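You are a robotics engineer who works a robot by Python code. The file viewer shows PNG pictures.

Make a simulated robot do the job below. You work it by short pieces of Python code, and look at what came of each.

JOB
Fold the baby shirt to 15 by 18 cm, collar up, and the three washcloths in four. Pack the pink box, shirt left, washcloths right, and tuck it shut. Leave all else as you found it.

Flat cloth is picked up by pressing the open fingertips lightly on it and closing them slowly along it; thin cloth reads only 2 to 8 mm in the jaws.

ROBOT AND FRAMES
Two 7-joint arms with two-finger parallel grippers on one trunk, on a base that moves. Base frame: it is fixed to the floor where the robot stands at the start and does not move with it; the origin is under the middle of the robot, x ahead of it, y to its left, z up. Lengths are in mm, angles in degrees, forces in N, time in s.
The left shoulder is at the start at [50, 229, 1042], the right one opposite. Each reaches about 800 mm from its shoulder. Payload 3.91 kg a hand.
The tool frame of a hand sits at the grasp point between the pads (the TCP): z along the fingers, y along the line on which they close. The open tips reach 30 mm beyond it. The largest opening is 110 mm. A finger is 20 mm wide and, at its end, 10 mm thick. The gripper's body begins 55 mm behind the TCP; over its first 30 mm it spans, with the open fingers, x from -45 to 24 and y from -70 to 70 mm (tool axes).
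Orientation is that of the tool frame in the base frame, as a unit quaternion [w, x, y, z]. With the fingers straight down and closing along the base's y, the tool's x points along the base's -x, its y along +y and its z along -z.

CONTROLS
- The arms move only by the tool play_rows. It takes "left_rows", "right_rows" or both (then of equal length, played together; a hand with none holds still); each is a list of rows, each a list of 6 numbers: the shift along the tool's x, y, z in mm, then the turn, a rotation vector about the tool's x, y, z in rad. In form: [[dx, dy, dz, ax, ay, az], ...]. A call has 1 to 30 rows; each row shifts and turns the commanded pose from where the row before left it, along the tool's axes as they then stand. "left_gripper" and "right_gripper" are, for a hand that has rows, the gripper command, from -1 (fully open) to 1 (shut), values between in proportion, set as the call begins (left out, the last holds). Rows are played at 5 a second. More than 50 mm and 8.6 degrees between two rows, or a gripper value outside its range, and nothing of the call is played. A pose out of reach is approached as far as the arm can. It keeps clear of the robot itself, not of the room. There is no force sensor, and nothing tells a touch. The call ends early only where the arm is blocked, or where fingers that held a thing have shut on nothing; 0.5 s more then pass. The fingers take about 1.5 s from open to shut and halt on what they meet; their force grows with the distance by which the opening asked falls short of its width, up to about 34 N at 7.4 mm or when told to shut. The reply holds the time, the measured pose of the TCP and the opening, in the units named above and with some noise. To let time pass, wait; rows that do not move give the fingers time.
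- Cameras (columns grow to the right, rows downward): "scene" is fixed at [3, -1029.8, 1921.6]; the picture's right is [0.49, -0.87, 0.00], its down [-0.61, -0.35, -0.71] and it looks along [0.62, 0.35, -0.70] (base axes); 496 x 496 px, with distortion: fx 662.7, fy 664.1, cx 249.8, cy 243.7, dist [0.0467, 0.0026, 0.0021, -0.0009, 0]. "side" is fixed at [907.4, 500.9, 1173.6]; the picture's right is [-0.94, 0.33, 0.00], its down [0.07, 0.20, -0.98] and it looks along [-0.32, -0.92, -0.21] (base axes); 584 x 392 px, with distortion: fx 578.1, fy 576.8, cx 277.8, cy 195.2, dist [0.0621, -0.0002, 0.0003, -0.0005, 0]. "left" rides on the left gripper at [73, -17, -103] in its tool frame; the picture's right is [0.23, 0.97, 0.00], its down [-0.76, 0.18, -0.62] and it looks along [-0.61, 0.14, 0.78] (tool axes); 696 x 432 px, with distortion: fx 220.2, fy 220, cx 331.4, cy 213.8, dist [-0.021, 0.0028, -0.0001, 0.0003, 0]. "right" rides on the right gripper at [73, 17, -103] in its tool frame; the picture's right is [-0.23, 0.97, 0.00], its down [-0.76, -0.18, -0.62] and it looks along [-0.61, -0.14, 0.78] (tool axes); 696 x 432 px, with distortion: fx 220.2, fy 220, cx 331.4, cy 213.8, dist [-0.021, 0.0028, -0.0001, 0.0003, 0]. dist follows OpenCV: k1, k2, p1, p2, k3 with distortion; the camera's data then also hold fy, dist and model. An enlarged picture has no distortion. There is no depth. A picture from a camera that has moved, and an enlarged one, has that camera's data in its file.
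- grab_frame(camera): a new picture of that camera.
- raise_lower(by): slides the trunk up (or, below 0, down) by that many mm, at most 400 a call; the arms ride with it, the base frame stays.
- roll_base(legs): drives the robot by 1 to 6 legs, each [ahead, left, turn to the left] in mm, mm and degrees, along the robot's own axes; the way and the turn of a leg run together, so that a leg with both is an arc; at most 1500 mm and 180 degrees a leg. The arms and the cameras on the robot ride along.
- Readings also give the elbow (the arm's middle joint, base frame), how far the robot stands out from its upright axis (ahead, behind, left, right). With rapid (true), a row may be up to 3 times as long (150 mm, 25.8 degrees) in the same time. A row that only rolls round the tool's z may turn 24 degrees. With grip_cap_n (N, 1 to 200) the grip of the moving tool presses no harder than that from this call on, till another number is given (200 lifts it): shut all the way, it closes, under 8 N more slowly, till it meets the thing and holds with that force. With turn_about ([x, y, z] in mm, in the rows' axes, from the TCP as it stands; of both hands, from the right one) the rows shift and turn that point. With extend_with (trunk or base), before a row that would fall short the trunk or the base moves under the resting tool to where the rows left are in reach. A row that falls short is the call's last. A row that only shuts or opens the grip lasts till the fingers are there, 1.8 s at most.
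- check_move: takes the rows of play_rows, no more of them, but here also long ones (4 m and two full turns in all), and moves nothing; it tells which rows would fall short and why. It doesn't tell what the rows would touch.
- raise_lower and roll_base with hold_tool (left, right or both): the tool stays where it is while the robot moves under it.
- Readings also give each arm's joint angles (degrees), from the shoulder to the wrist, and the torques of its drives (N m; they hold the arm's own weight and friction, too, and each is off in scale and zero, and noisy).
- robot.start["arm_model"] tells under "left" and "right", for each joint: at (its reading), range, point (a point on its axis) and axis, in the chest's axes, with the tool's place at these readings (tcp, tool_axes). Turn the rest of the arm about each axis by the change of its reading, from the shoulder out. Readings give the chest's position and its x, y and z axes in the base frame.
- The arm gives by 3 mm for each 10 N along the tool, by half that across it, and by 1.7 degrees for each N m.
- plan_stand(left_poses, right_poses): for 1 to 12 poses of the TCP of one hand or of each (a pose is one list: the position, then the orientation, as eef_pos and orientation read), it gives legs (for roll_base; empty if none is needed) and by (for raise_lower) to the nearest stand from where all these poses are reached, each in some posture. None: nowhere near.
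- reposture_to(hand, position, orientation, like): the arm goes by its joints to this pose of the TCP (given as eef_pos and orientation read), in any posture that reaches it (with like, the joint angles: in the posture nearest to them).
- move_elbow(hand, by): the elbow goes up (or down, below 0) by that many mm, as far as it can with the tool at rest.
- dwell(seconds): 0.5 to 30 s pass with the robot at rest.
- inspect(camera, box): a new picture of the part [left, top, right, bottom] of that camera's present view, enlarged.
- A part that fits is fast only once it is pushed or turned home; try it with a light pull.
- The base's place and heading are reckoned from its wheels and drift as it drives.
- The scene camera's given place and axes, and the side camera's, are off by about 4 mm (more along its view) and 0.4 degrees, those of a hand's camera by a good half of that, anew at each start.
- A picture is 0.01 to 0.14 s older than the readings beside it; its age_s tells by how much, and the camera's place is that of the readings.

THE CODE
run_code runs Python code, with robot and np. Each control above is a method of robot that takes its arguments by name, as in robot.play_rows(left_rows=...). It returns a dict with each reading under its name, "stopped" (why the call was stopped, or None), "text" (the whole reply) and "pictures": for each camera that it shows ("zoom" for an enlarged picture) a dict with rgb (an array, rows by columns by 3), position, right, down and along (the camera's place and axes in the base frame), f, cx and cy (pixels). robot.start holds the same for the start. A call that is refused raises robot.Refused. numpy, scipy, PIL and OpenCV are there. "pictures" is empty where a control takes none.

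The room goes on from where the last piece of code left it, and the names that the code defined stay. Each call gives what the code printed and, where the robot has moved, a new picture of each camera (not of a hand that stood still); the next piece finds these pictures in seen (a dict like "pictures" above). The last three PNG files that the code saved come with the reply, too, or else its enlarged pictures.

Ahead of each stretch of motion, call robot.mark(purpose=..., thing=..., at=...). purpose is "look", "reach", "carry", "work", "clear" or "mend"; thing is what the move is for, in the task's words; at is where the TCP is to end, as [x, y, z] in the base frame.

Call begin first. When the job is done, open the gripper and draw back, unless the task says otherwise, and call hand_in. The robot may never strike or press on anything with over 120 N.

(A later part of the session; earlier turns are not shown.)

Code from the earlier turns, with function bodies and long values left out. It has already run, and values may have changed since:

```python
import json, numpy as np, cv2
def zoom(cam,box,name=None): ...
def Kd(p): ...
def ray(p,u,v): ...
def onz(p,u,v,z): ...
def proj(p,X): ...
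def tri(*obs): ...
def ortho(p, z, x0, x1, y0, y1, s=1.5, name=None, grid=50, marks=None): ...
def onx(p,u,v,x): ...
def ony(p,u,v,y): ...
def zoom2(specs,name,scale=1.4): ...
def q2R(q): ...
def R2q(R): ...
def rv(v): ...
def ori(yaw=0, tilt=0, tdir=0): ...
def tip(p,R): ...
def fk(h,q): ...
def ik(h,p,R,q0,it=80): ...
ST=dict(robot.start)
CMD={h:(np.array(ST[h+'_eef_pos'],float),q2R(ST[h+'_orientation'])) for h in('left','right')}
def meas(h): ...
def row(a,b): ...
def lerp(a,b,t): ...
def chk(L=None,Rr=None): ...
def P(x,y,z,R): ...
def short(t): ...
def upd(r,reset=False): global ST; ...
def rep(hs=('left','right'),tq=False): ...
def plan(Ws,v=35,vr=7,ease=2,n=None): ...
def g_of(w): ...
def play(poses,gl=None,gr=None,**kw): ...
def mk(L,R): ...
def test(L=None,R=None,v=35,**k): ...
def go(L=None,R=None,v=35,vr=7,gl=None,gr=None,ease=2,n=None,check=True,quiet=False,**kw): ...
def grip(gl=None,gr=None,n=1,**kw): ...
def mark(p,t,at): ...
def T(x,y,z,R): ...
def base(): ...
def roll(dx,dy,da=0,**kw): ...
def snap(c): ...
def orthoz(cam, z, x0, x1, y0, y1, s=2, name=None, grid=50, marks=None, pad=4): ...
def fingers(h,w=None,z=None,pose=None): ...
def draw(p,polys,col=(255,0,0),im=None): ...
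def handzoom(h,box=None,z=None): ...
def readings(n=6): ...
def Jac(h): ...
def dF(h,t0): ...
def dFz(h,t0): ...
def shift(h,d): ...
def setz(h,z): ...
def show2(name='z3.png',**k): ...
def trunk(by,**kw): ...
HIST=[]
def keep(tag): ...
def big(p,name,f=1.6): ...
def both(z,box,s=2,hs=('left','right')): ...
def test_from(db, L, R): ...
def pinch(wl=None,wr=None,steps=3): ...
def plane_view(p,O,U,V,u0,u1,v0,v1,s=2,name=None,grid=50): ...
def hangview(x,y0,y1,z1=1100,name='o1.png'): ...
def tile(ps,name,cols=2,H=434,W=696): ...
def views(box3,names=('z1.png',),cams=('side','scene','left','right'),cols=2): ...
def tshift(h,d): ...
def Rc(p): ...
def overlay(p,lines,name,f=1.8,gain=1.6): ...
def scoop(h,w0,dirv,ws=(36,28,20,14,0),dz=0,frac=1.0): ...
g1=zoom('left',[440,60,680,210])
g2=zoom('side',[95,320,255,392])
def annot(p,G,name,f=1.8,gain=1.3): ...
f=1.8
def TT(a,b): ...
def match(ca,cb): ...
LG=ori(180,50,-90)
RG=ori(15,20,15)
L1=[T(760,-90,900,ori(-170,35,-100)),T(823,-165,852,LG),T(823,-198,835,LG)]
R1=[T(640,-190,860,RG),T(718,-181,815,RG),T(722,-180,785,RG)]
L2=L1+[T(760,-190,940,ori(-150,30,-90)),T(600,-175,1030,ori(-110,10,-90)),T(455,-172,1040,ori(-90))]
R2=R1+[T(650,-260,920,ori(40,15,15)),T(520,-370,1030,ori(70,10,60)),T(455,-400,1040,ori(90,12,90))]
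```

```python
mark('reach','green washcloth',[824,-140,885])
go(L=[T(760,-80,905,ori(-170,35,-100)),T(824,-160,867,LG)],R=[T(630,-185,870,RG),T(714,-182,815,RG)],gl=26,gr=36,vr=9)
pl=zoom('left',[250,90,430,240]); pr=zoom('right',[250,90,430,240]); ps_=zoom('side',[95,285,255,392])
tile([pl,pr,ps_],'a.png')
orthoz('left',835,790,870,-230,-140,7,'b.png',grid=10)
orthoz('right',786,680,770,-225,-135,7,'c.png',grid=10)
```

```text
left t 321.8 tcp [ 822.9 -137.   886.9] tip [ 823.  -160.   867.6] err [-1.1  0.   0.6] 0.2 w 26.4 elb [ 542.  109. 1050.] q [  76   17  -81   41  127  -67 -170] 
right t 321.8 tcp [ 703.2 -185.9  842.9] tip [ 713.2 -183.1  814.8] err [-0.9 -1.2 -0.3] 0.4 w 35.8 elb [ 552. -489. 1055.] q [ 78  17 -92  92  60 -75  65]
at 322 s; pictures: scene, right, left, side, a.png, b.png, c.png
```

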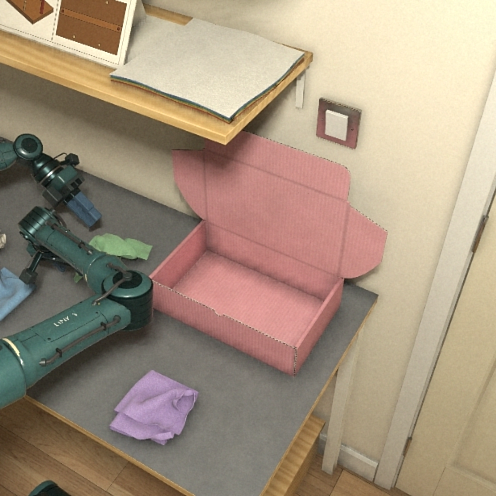

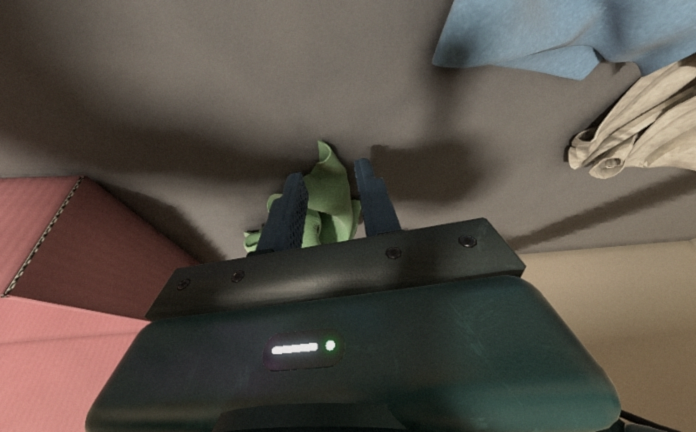

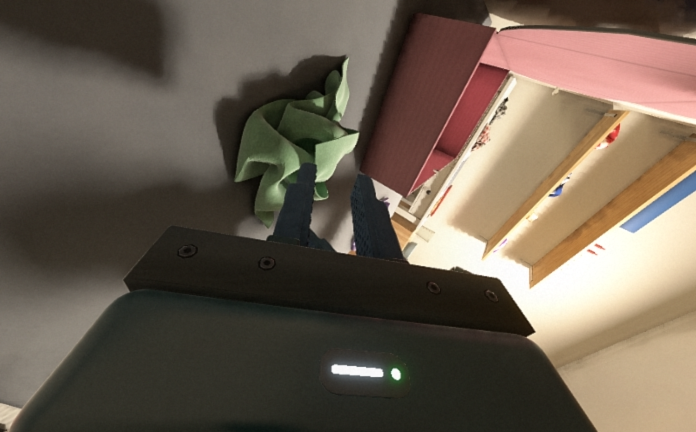

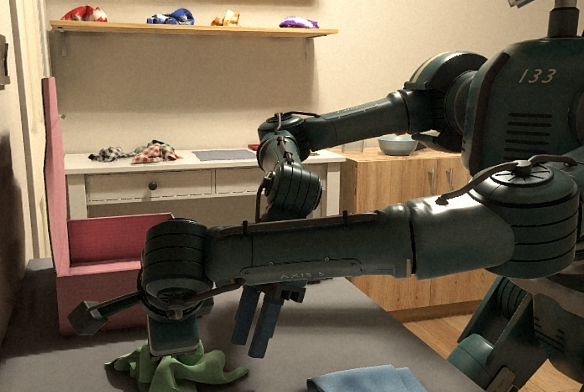

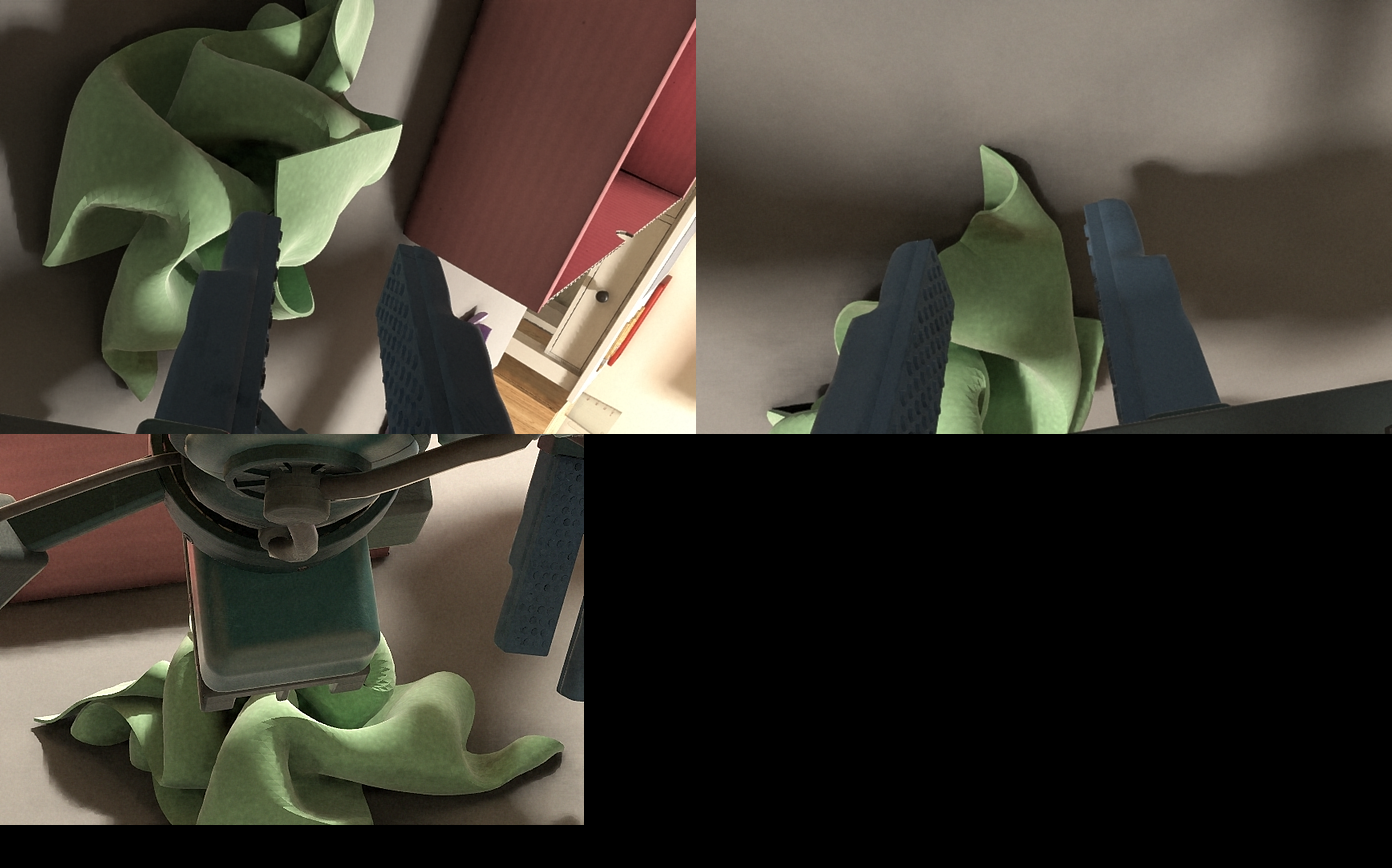

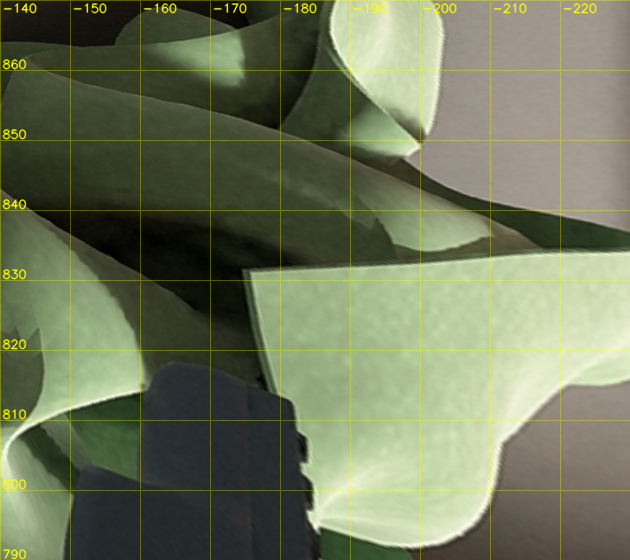

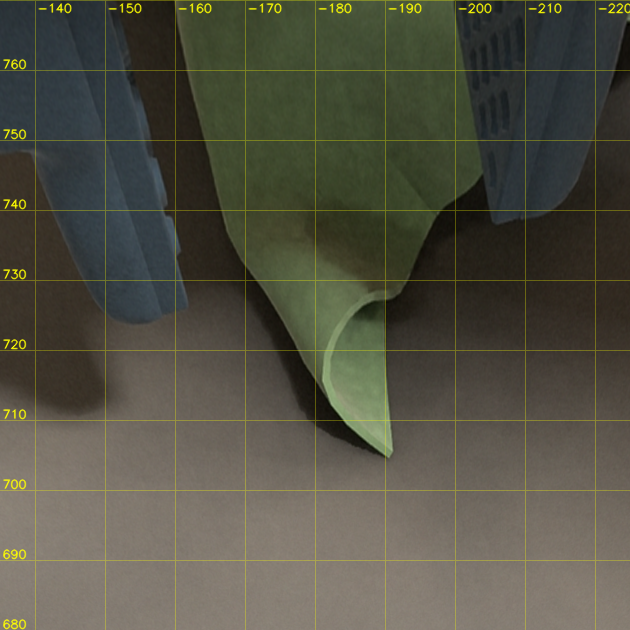

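```python
X,e=tri((g1,908/1.8,376/1.8),(pl,279,159)); print(X,e)
mark('reach','green washcloth',[823,-174,854])
go(L=[T(X[0]-8,X[1]-6,X[2]+11,LG),T(X[0]-8,X[1]-21,X[2],LG)],R=[T(719,-184,797,RG),T(720,-184,785,RG)],v=14)
pl=zoom('left',[250,90,430,240]); pr=zoom('right',[250,90,430,240]); pc=zoom('scene',[60,190,170,300])
tile([pl,pr,pc],'a.png')
```

```text
[ 831.4 -176.1  835. ] [0.3, 0.3]
left t 323.4 tcp [ 822.8 -173.5  854.1] tip [ 822.9 -196.4  834.8] err [-0.6  0.6 -0.2] 0.2 w 26.4 elb [ 545.   72. 1035.] q [  73   10  -81   34  126  -65 -172] 
right t 323.4 tcp [ 709.1 -187.1  812.1] tip [ 719.1 -184.3  784. ] err [-1.  -0.4 -1.1] 0.4 w 35.8 elb [ 550. -485. 1043.] q [ 75  16 -95  88  58 -71  64]
at 324 s; pictures: scene, right, left, side, a.png
```

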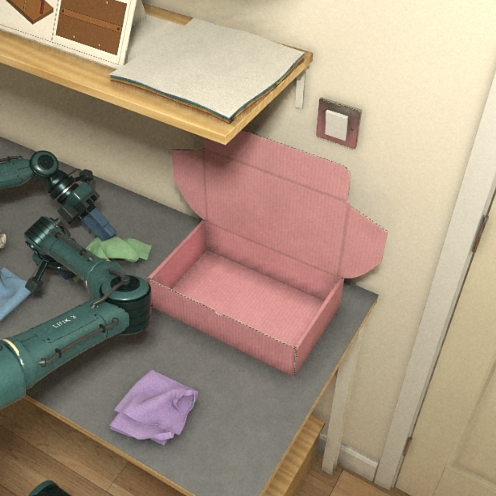

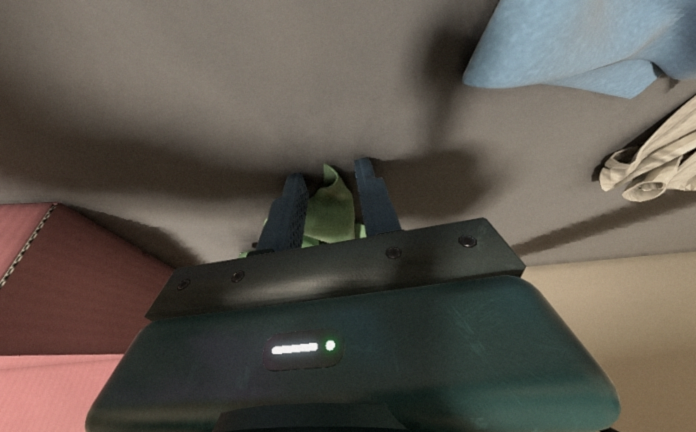

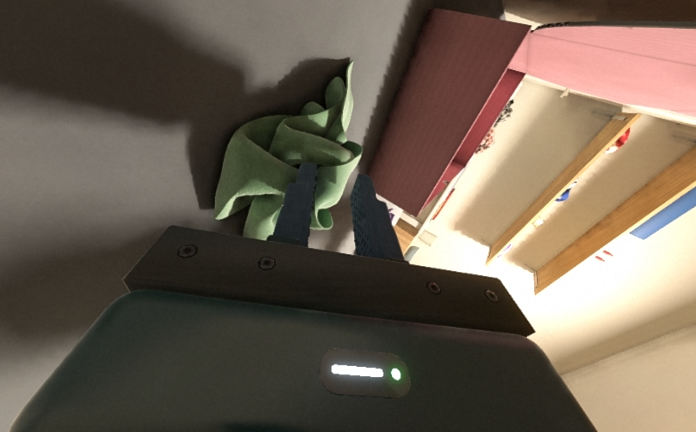

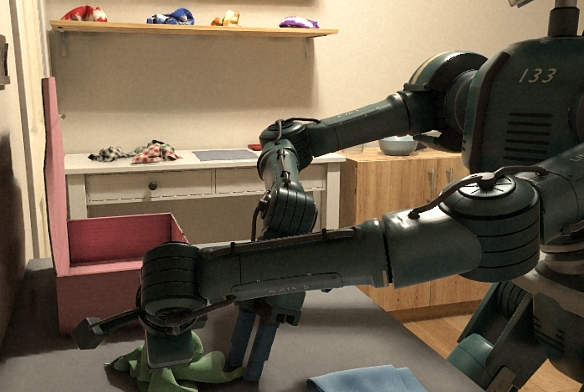

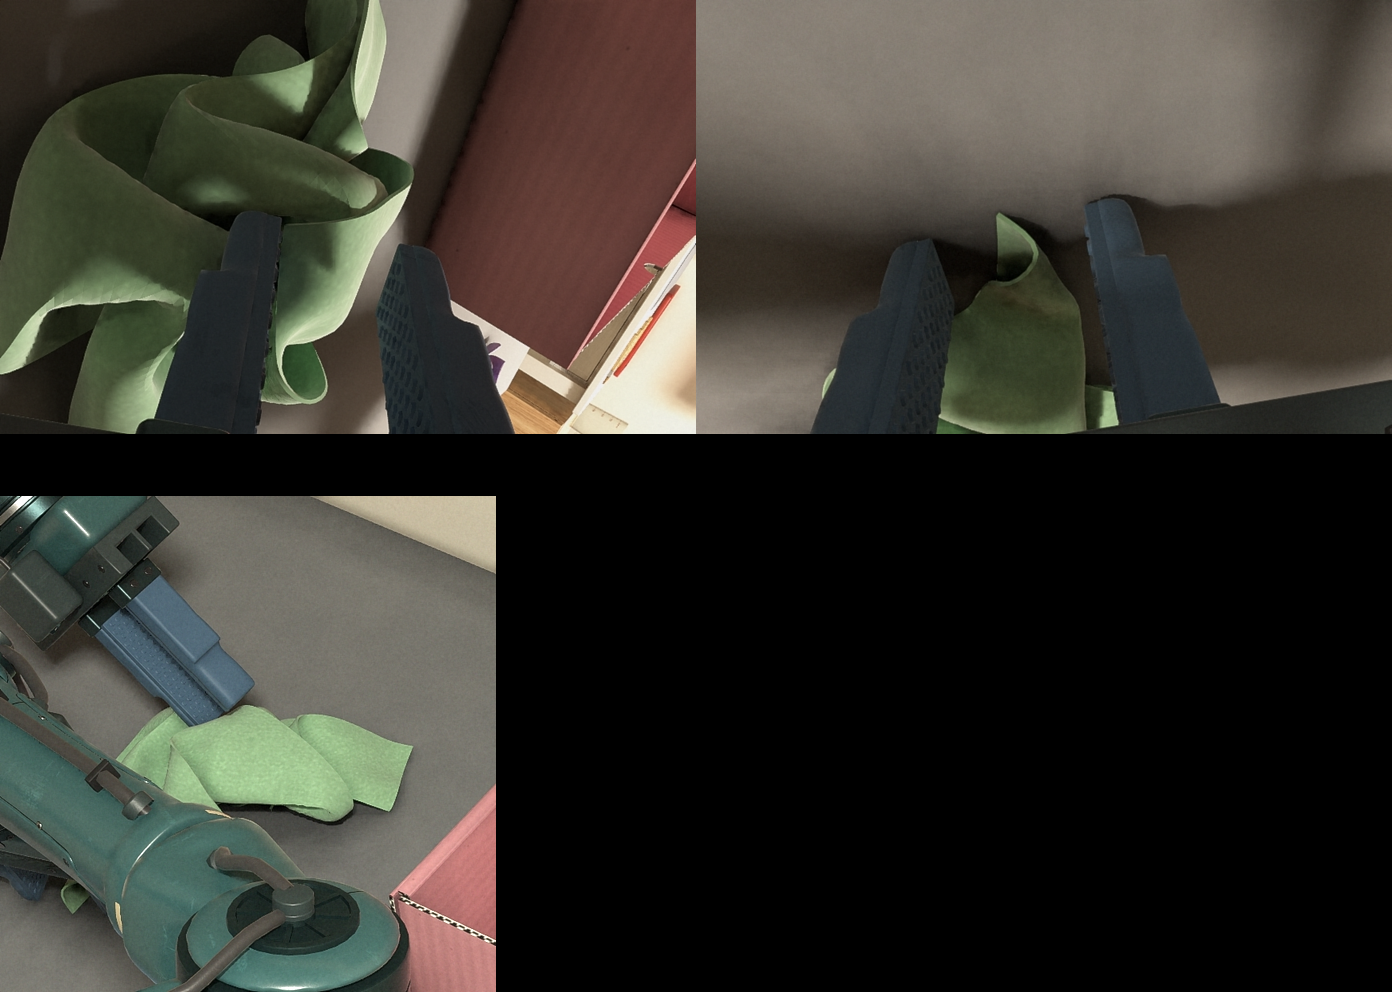

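```python
pl2=zoom('left',[285,135,375,225]); pc2=zoom('scene',[90,222,130,262])
overlay(pl2,[],'a.png',f=1.5,gain=1.8); overlay(pc2,[],'b.png',f=1.5,gain=1.0)
```

```text
at 324 s; pictures: a.png, b.png
```

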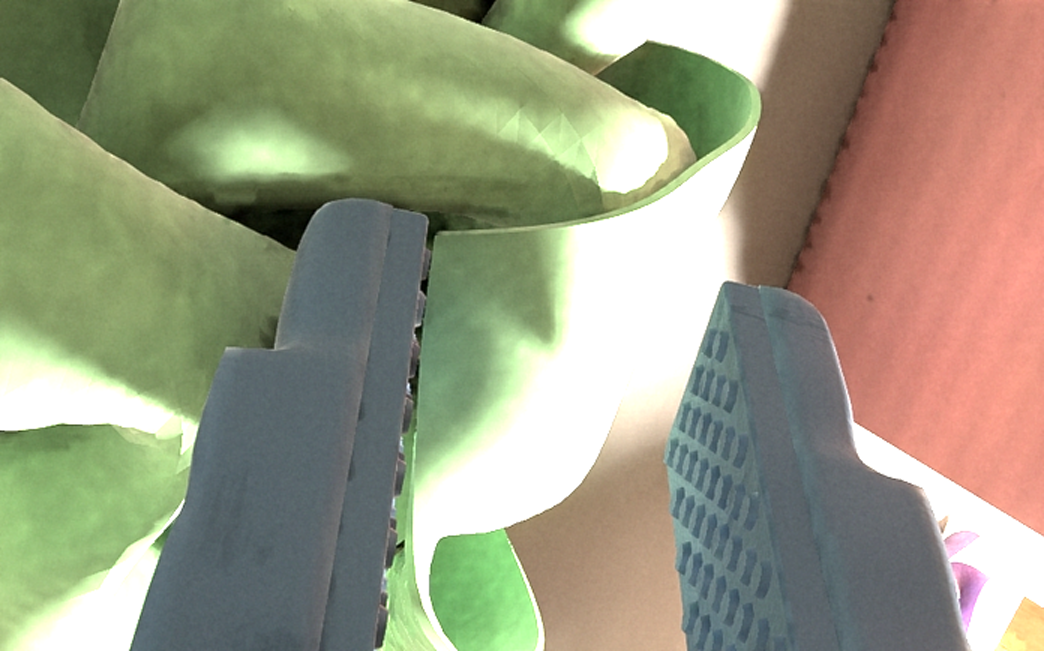

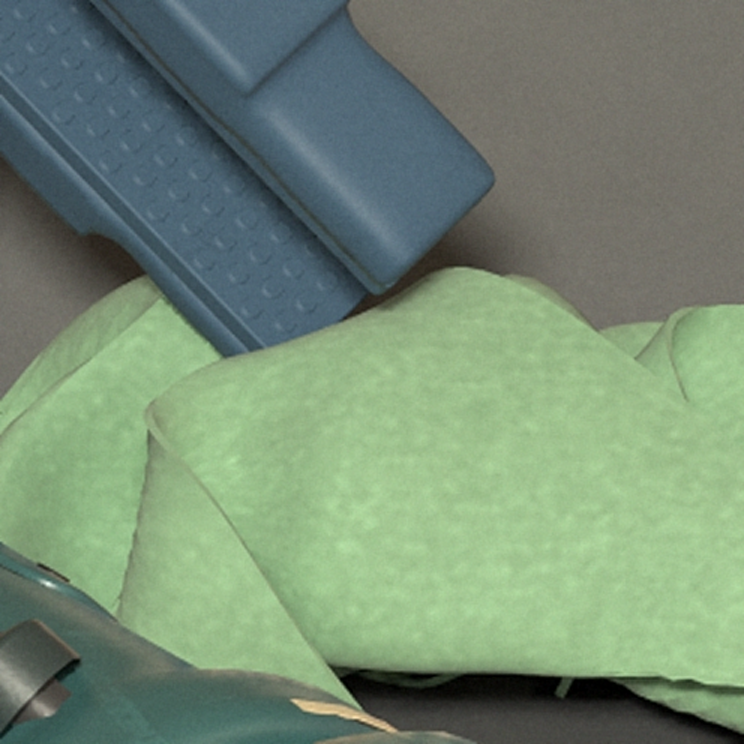

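```python
d_=np.array([0,-0.766,-0.643]); n_=np.array([0,0.643,-0.766])
c0=np.array([823.4,-197,835.])
mark('reach','green washcloth',[823,-178,850])
c1=c0+1*n_; c2=c1+6*d_
go(L=[T(*c1,LG),T(*c2,LG)],gl=42,n=5)
pl2=zoom('left',[285,135,375,225]); pc2=zoom('scene',[90,222,130,262])
overlay(pl2,[],'a.png',f=1.5,gain=1.5); overlay(pc2,[],'b.png',f=1.5,gain=1.0)
```

```text
left t 325.2 tcp [ 822.6 -178.   849.9] tip [ 822.7 -200.9  830.6] err [-0.8 -0.   0.2] 0.2 w 42.4 elb [ 544.   66. 1029.] q [  72    9  -77   33  122  -66 -172]
at 325 s; pictures: scene, left, side, a.png, b.png
```

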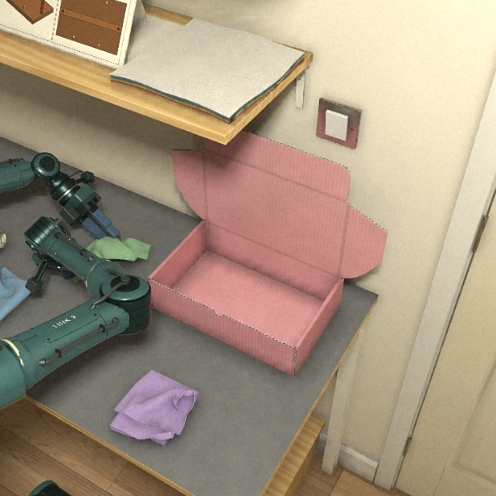

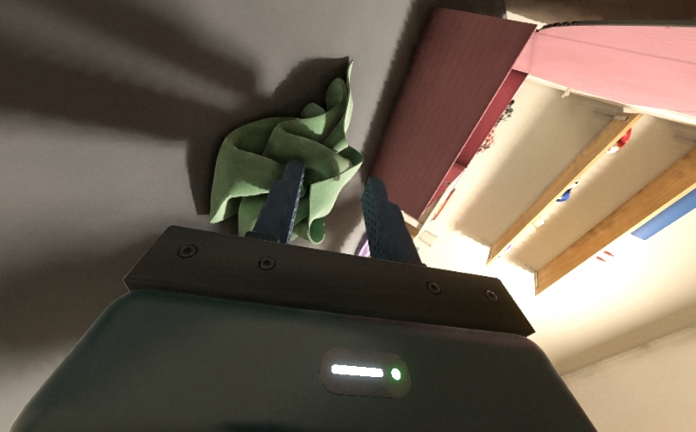

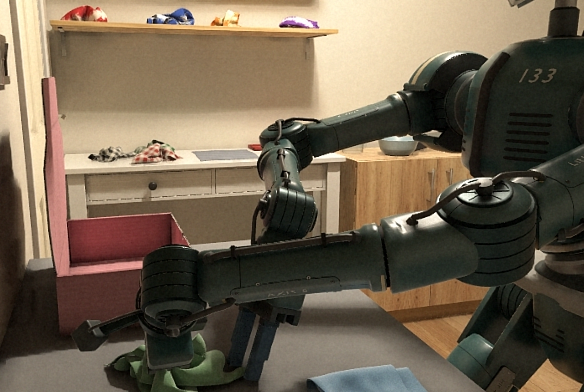

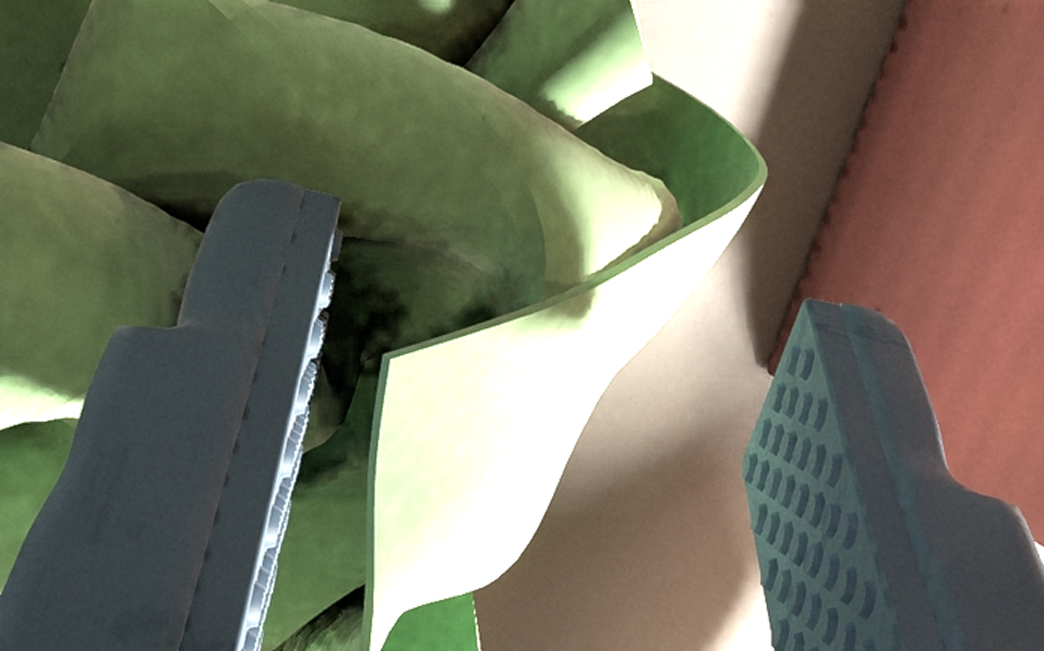

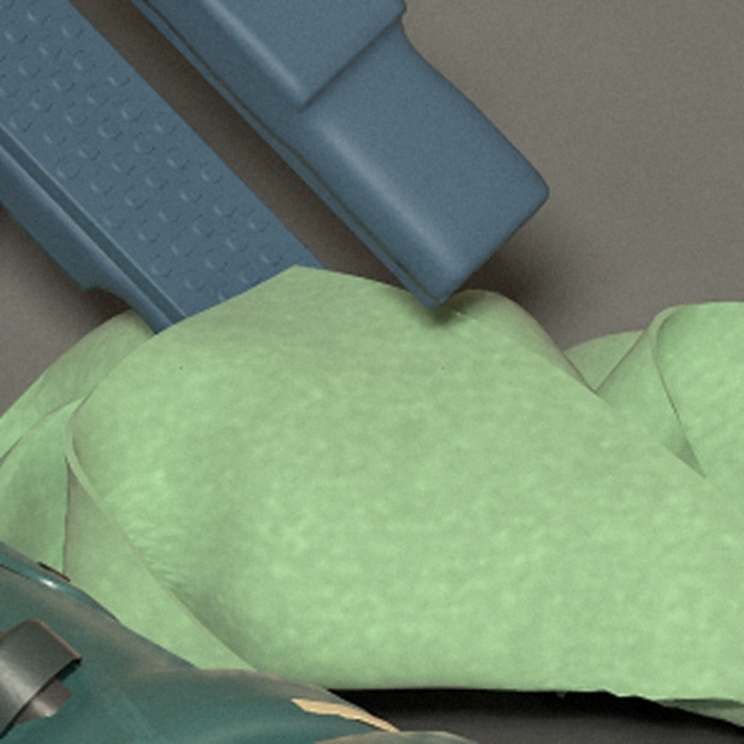

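```python
mark('work','green washcloth',[823,-171,842])
go(L=[T(*(c2+5*n_),LG)],R=[CMD['right']],gl=24,gr=22,n=2,quiet=True,check=False)
go(L=[T(*(c2+10*n_),LG)],R=[CMD['right']],gl=0,gr=0,n=3,check=False)
mark('carry','green washcloth',[790,-160,920])
go(L=[T(815,-190,850,ori(-178,46,-90)),T(790,-175,895,ori(-165,35,-90))],R=[T(715,-186,810,RG),T(675,-220,865,ori(28,18,20))],v=22)
pl=zoom('left',[200,40,480,260]); pr=zoom('right',[200,40,480,260]); ps_=zoom('side',[95,245,315,392]); pc=zoom('scene',[40,180,190,330])
tile([pl,pr,ps_,pc],'a.png')
```

```text
left t 327.1 tcp [ 822.8 -171.1  842.4] tip [ 822.9 -194.   823.1] err [-0.6  0.4  0.4] 0.2 w 1.9 elb [ 539.   61. 1012.] q [  68    7  -64   32  109  -70 -172] 
right t 327.1 tcp [ 709.3 -187.1  812.9] tip [ 719.3 -184.3  784.8] err [-0.8 -0.4 -0.3] 0.4 w 2.0 elb [ 550. -485. 1043.] q [ 75  16 -95  88  58 -71  64] 
left t 329.0 tcp [ 789.3 -156.4  918.6] tip [ 789.4 -173.6  894.1] err [-0.7  1.4 -1. ] 0.2 w 1.9 elb [ 540.  120. 1053.] q [  76   19  -71   60   99  -74 -130] 
right t 329.0 tcp [ 665.5 -225.   893.2] tip [ 674.2 -221.7  864.7] err [-0.8 -1.8 -0.3] 0.3 w 2.0 elb [ 542. -539. 1090.] q [ 84  26 -92 106  68 -78  55]
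at 329 s; pictures: scene, right, left, side, a.png
```

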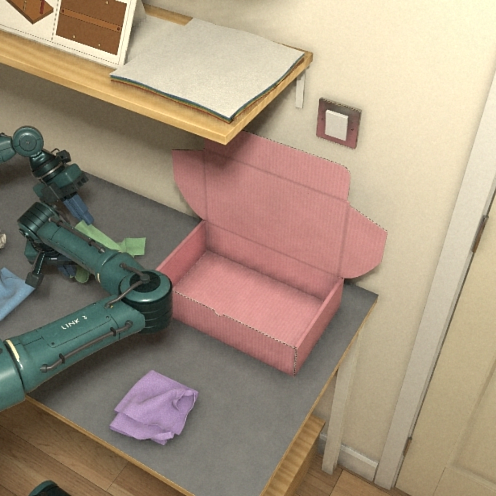

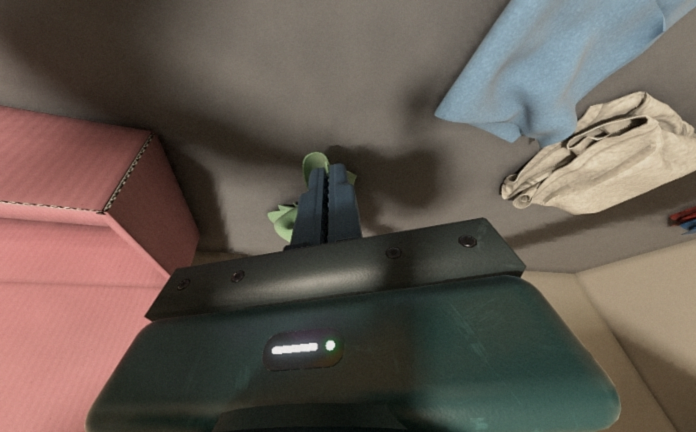

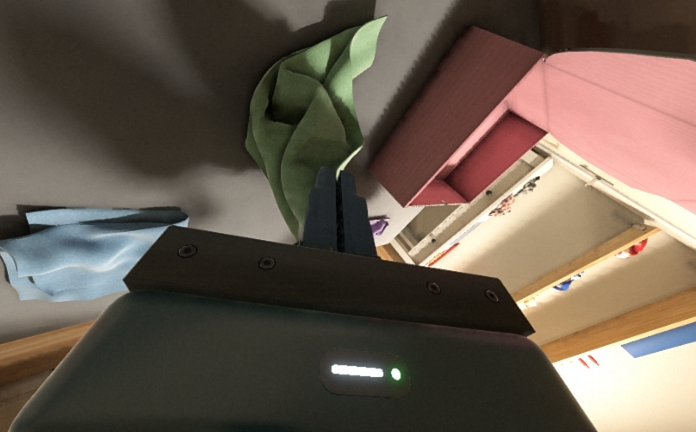

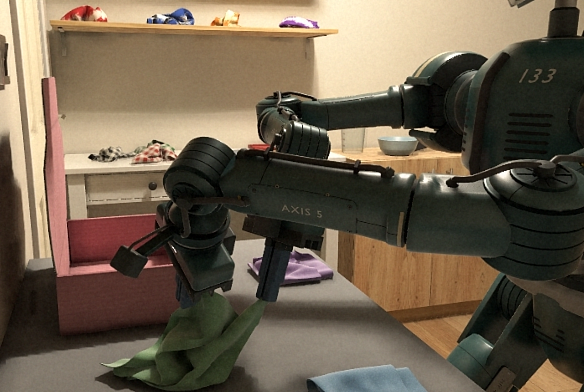

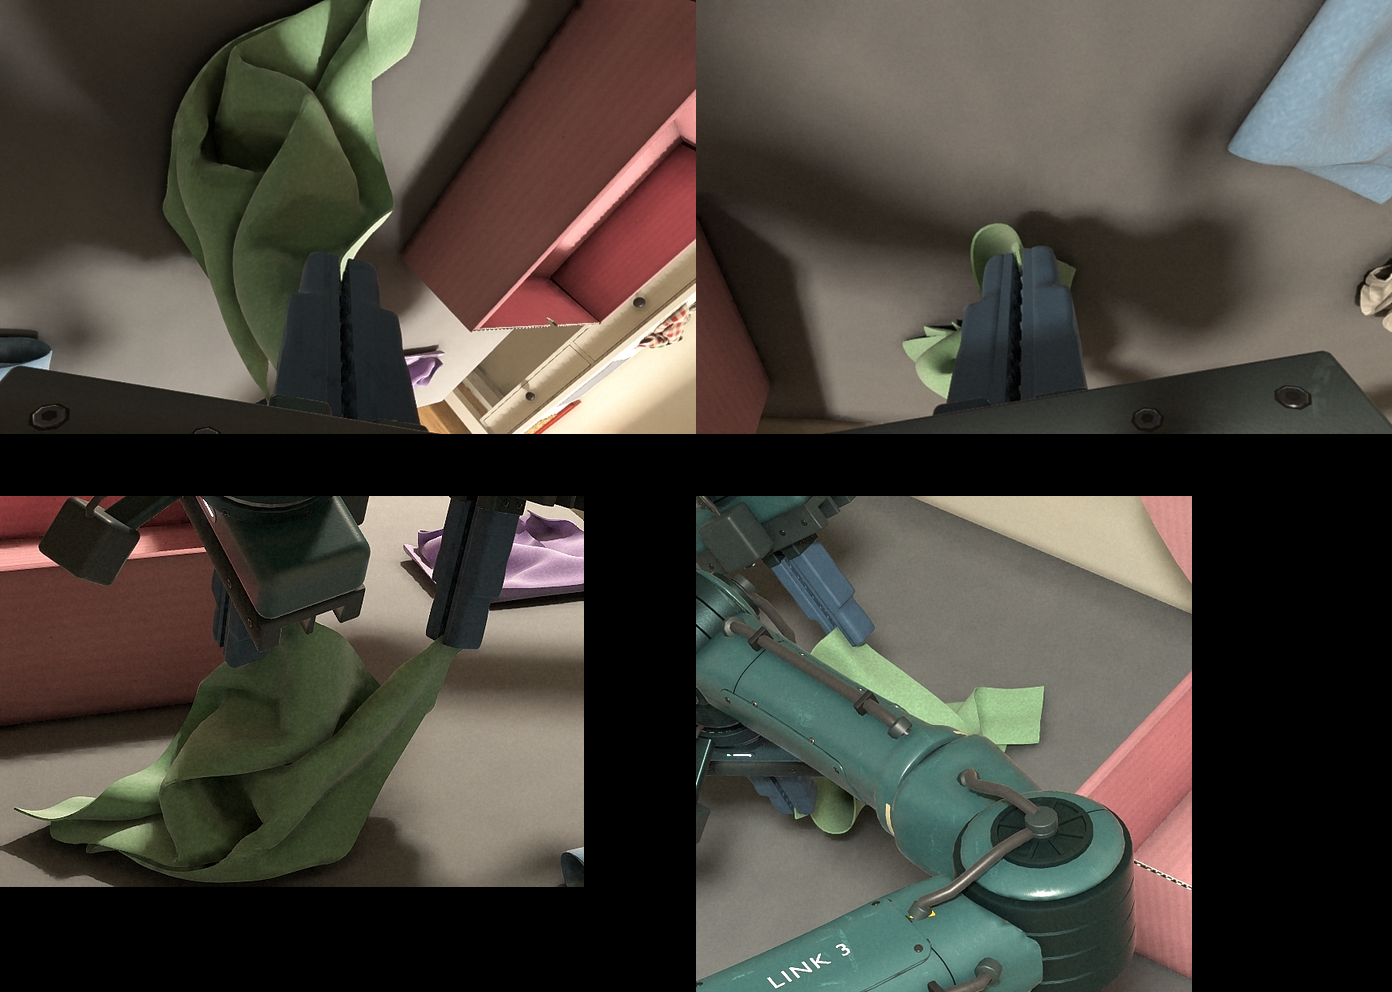

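```python
RL=ori(-90); RR=ori(90,12,90)
mark('carry','green washcloth',[470,-172,1075])
go(L=[T(725,-170,985,ori(-140,22,-90)),T(595,-172,1055,ori(-108,8,-90)),T(470,-172,1048,RL)],
   R=[T(615,-280,975,ori(50,14,40)),T(520,-345,1055,ori(76,12,75)),T(470,-376,1048,RR)],v=34,vr=8)
ps_=zoom('side',[290,150,500,392]); pc=zoom('scene',[0,200,180,420])
tile([ps_,pc],'a.png')
```

```text
left t 332.4 tcp [ 468.7 -171.5 1077.6] tip [ 468.8 -171.5 1047.6] err [-1.3  0.5 -0.4] 0.3 w 1.9 elb [ 528.  121. 1226.] q [110  19 -77 121 116 -96  15] 
right t 332.4 tcp [ 469.5 -385.1 1075.6] tip [ 469.4 -378.9 1046.3] err [-0.5 -2.9 -1.7] 0.2 w 2.0 elb [ 401. -696. 1152.] q [ 99  66 -63 138 122 -98 -10]
at 334 s; pictures: scene, right, left, side, a.png
```

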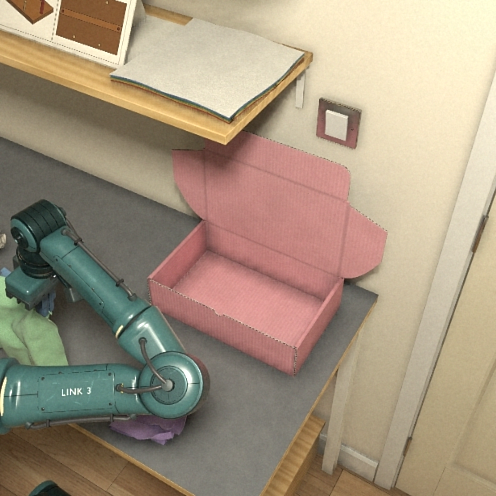

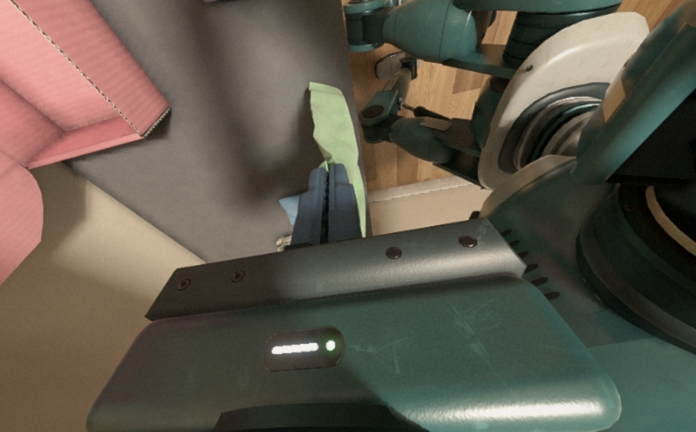

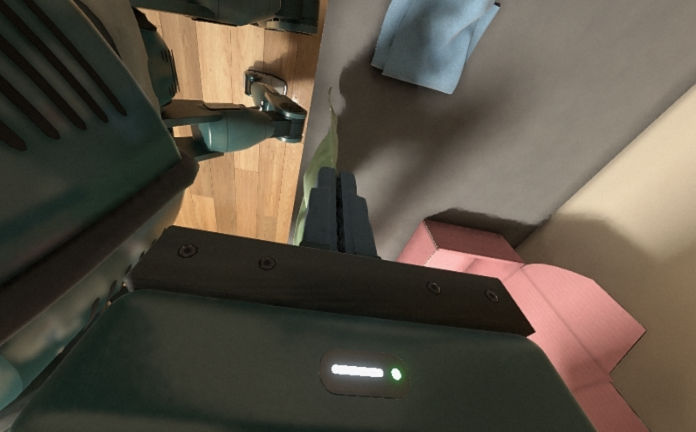

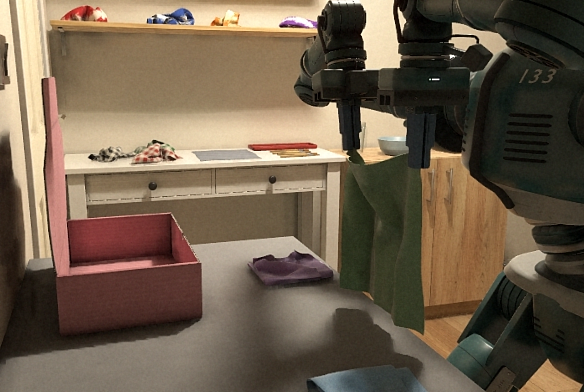

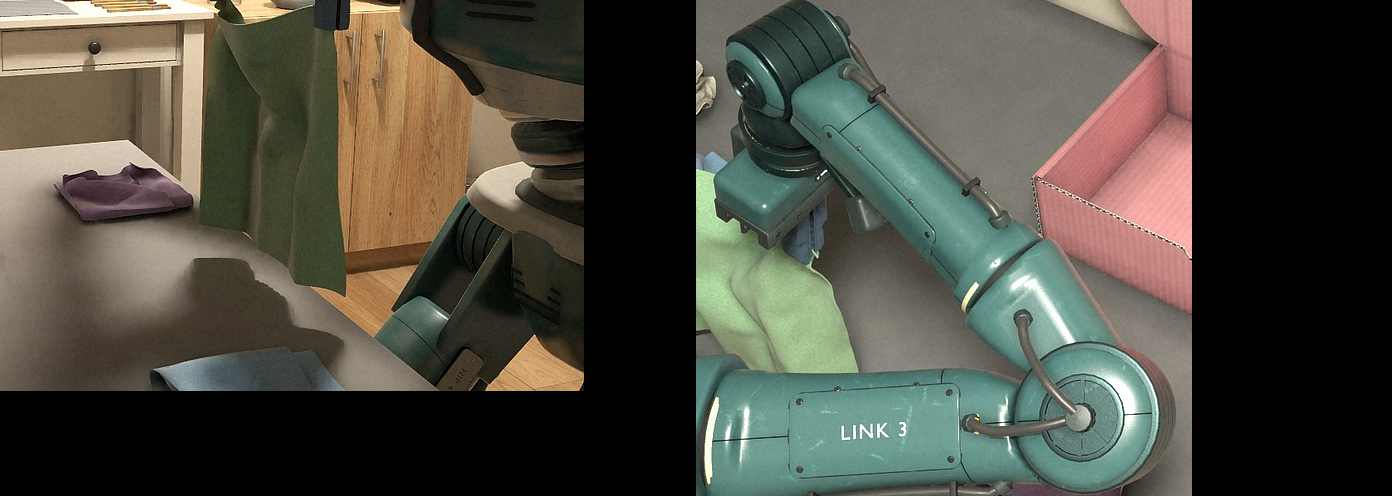

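```python
p1=zoom('side',[325,125,440,205]); p2=zoom('scene',[5,290,55,340]); p3=zoom('right',[270,70,400,200]); p4=zoom('side',[335,135,380,175])
tile([p1,p2,p3,p4],'a.png')
hangview(470,-430,-130)
```

```text
at 334 s; pictures: a.png, o1.png
```

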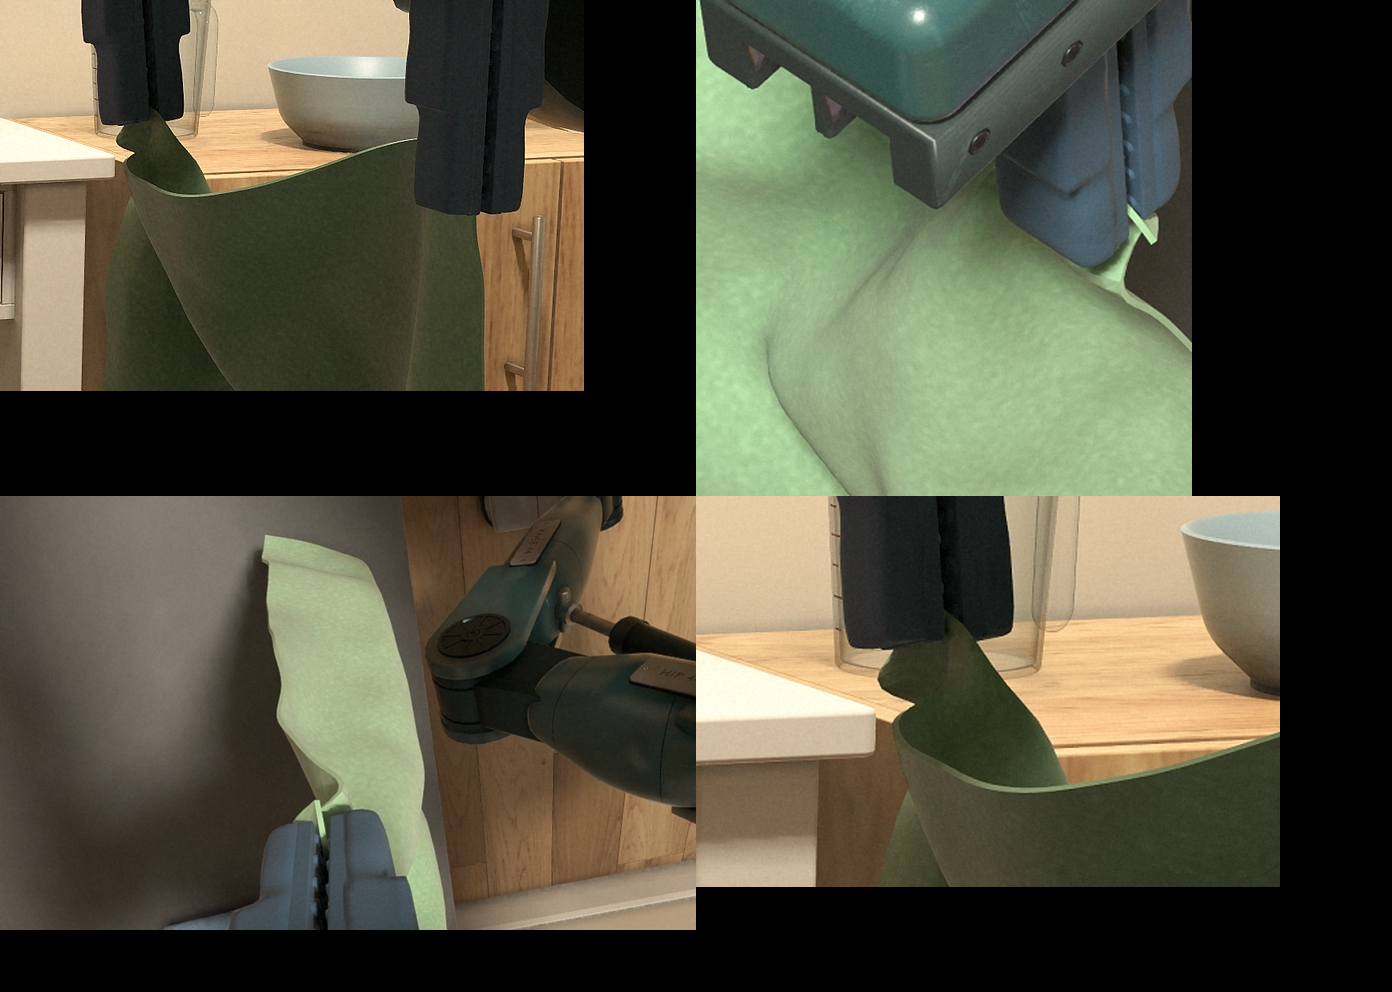

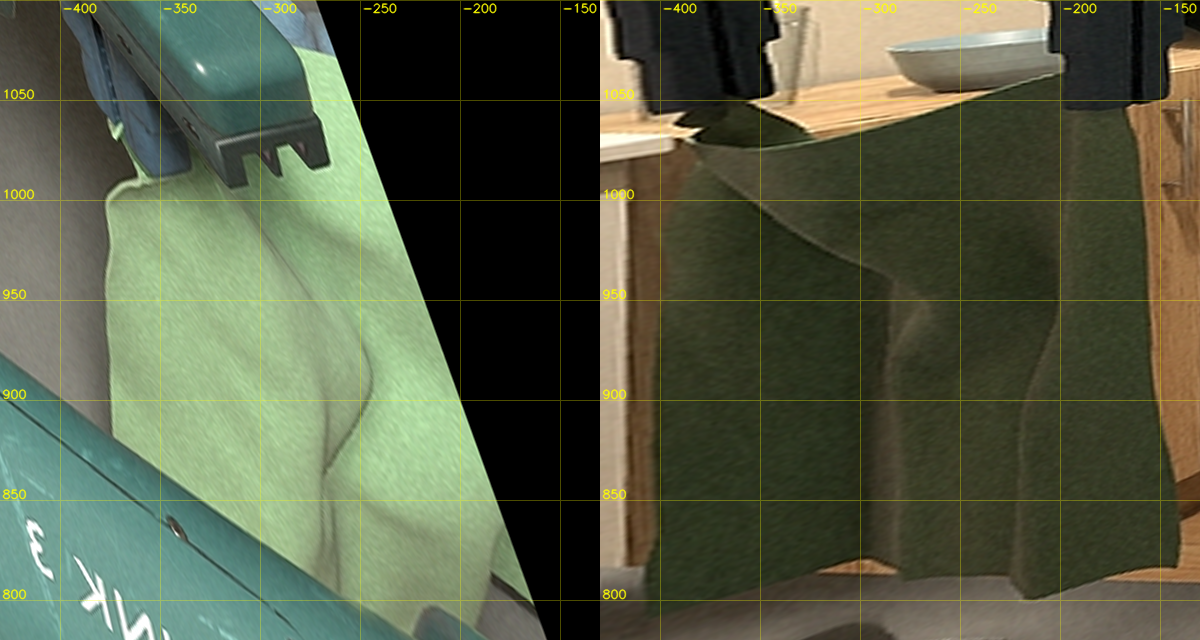

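```python
print(ST["right joints allow a turn about the tool's z of"])
RR2=ori(228,18,90)
path=[(458,1016),(488,1002),(548,950),(600,905),(640,875),(615,885),(560,875),(520,835),(505,790)]
Lp=[T(465,-168,1046,RL),T(460,-165,1044,RL)]; Rp=[T(465,-385,1054,ori(160,15,90)),T(460,-393,1056,RR2)]
print(test(Lp+[T(x,-165,z,RL) for x,z in path],Rp+[T(x,-397,z+12,RR2) for x,z in path],v=60))
mark('work','green washcloth',[460,-402,1085])
go(L=Lp,R=Rp,vr=8.4)
p1=zoom('side',[325,120,440,200]); p2=zoom('scene',[5,290,65,350]); p3=zoom('right',[270,100,400,230]); p4=zoom('side',[335,130,380,170])
tile([p1,p2,p3,p4],'a.png')
hangview(460,-440,-130)
```

```text
[190.0, -170.0]
right hand would fall short: row 25, 26, 27 (row 25: joint 7 at its end (1 is at the shoulder); short by 18.0 mm and 0.0 degrees; another posture of the arm reaches the last pose; with extend_with the robot looks for a place from which the rows are in reach)
left t 338.1 tcp [ 458.2 -167.6 1074.4] tip [ 458.3 -168.2 1044.4] err [-1.8 -2.6  0.4] 1.2 w 1.9 elb [ 527.  126. 1225.] q [109  20 -76 124 116 -95  17] 
right t 338.1 tcp [ 460.2 -401.  1083.2] tip [ 460.3 -390.9 1054.9] err [ 0.2  1.3 -1.3] 1.6 w 2.1 elb [ 366. -713. 1122.] q [  82   73  -44  139  125  -97 -153]
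at 339 s; pictures: scene, right, left, side, a.png, o1.png
```

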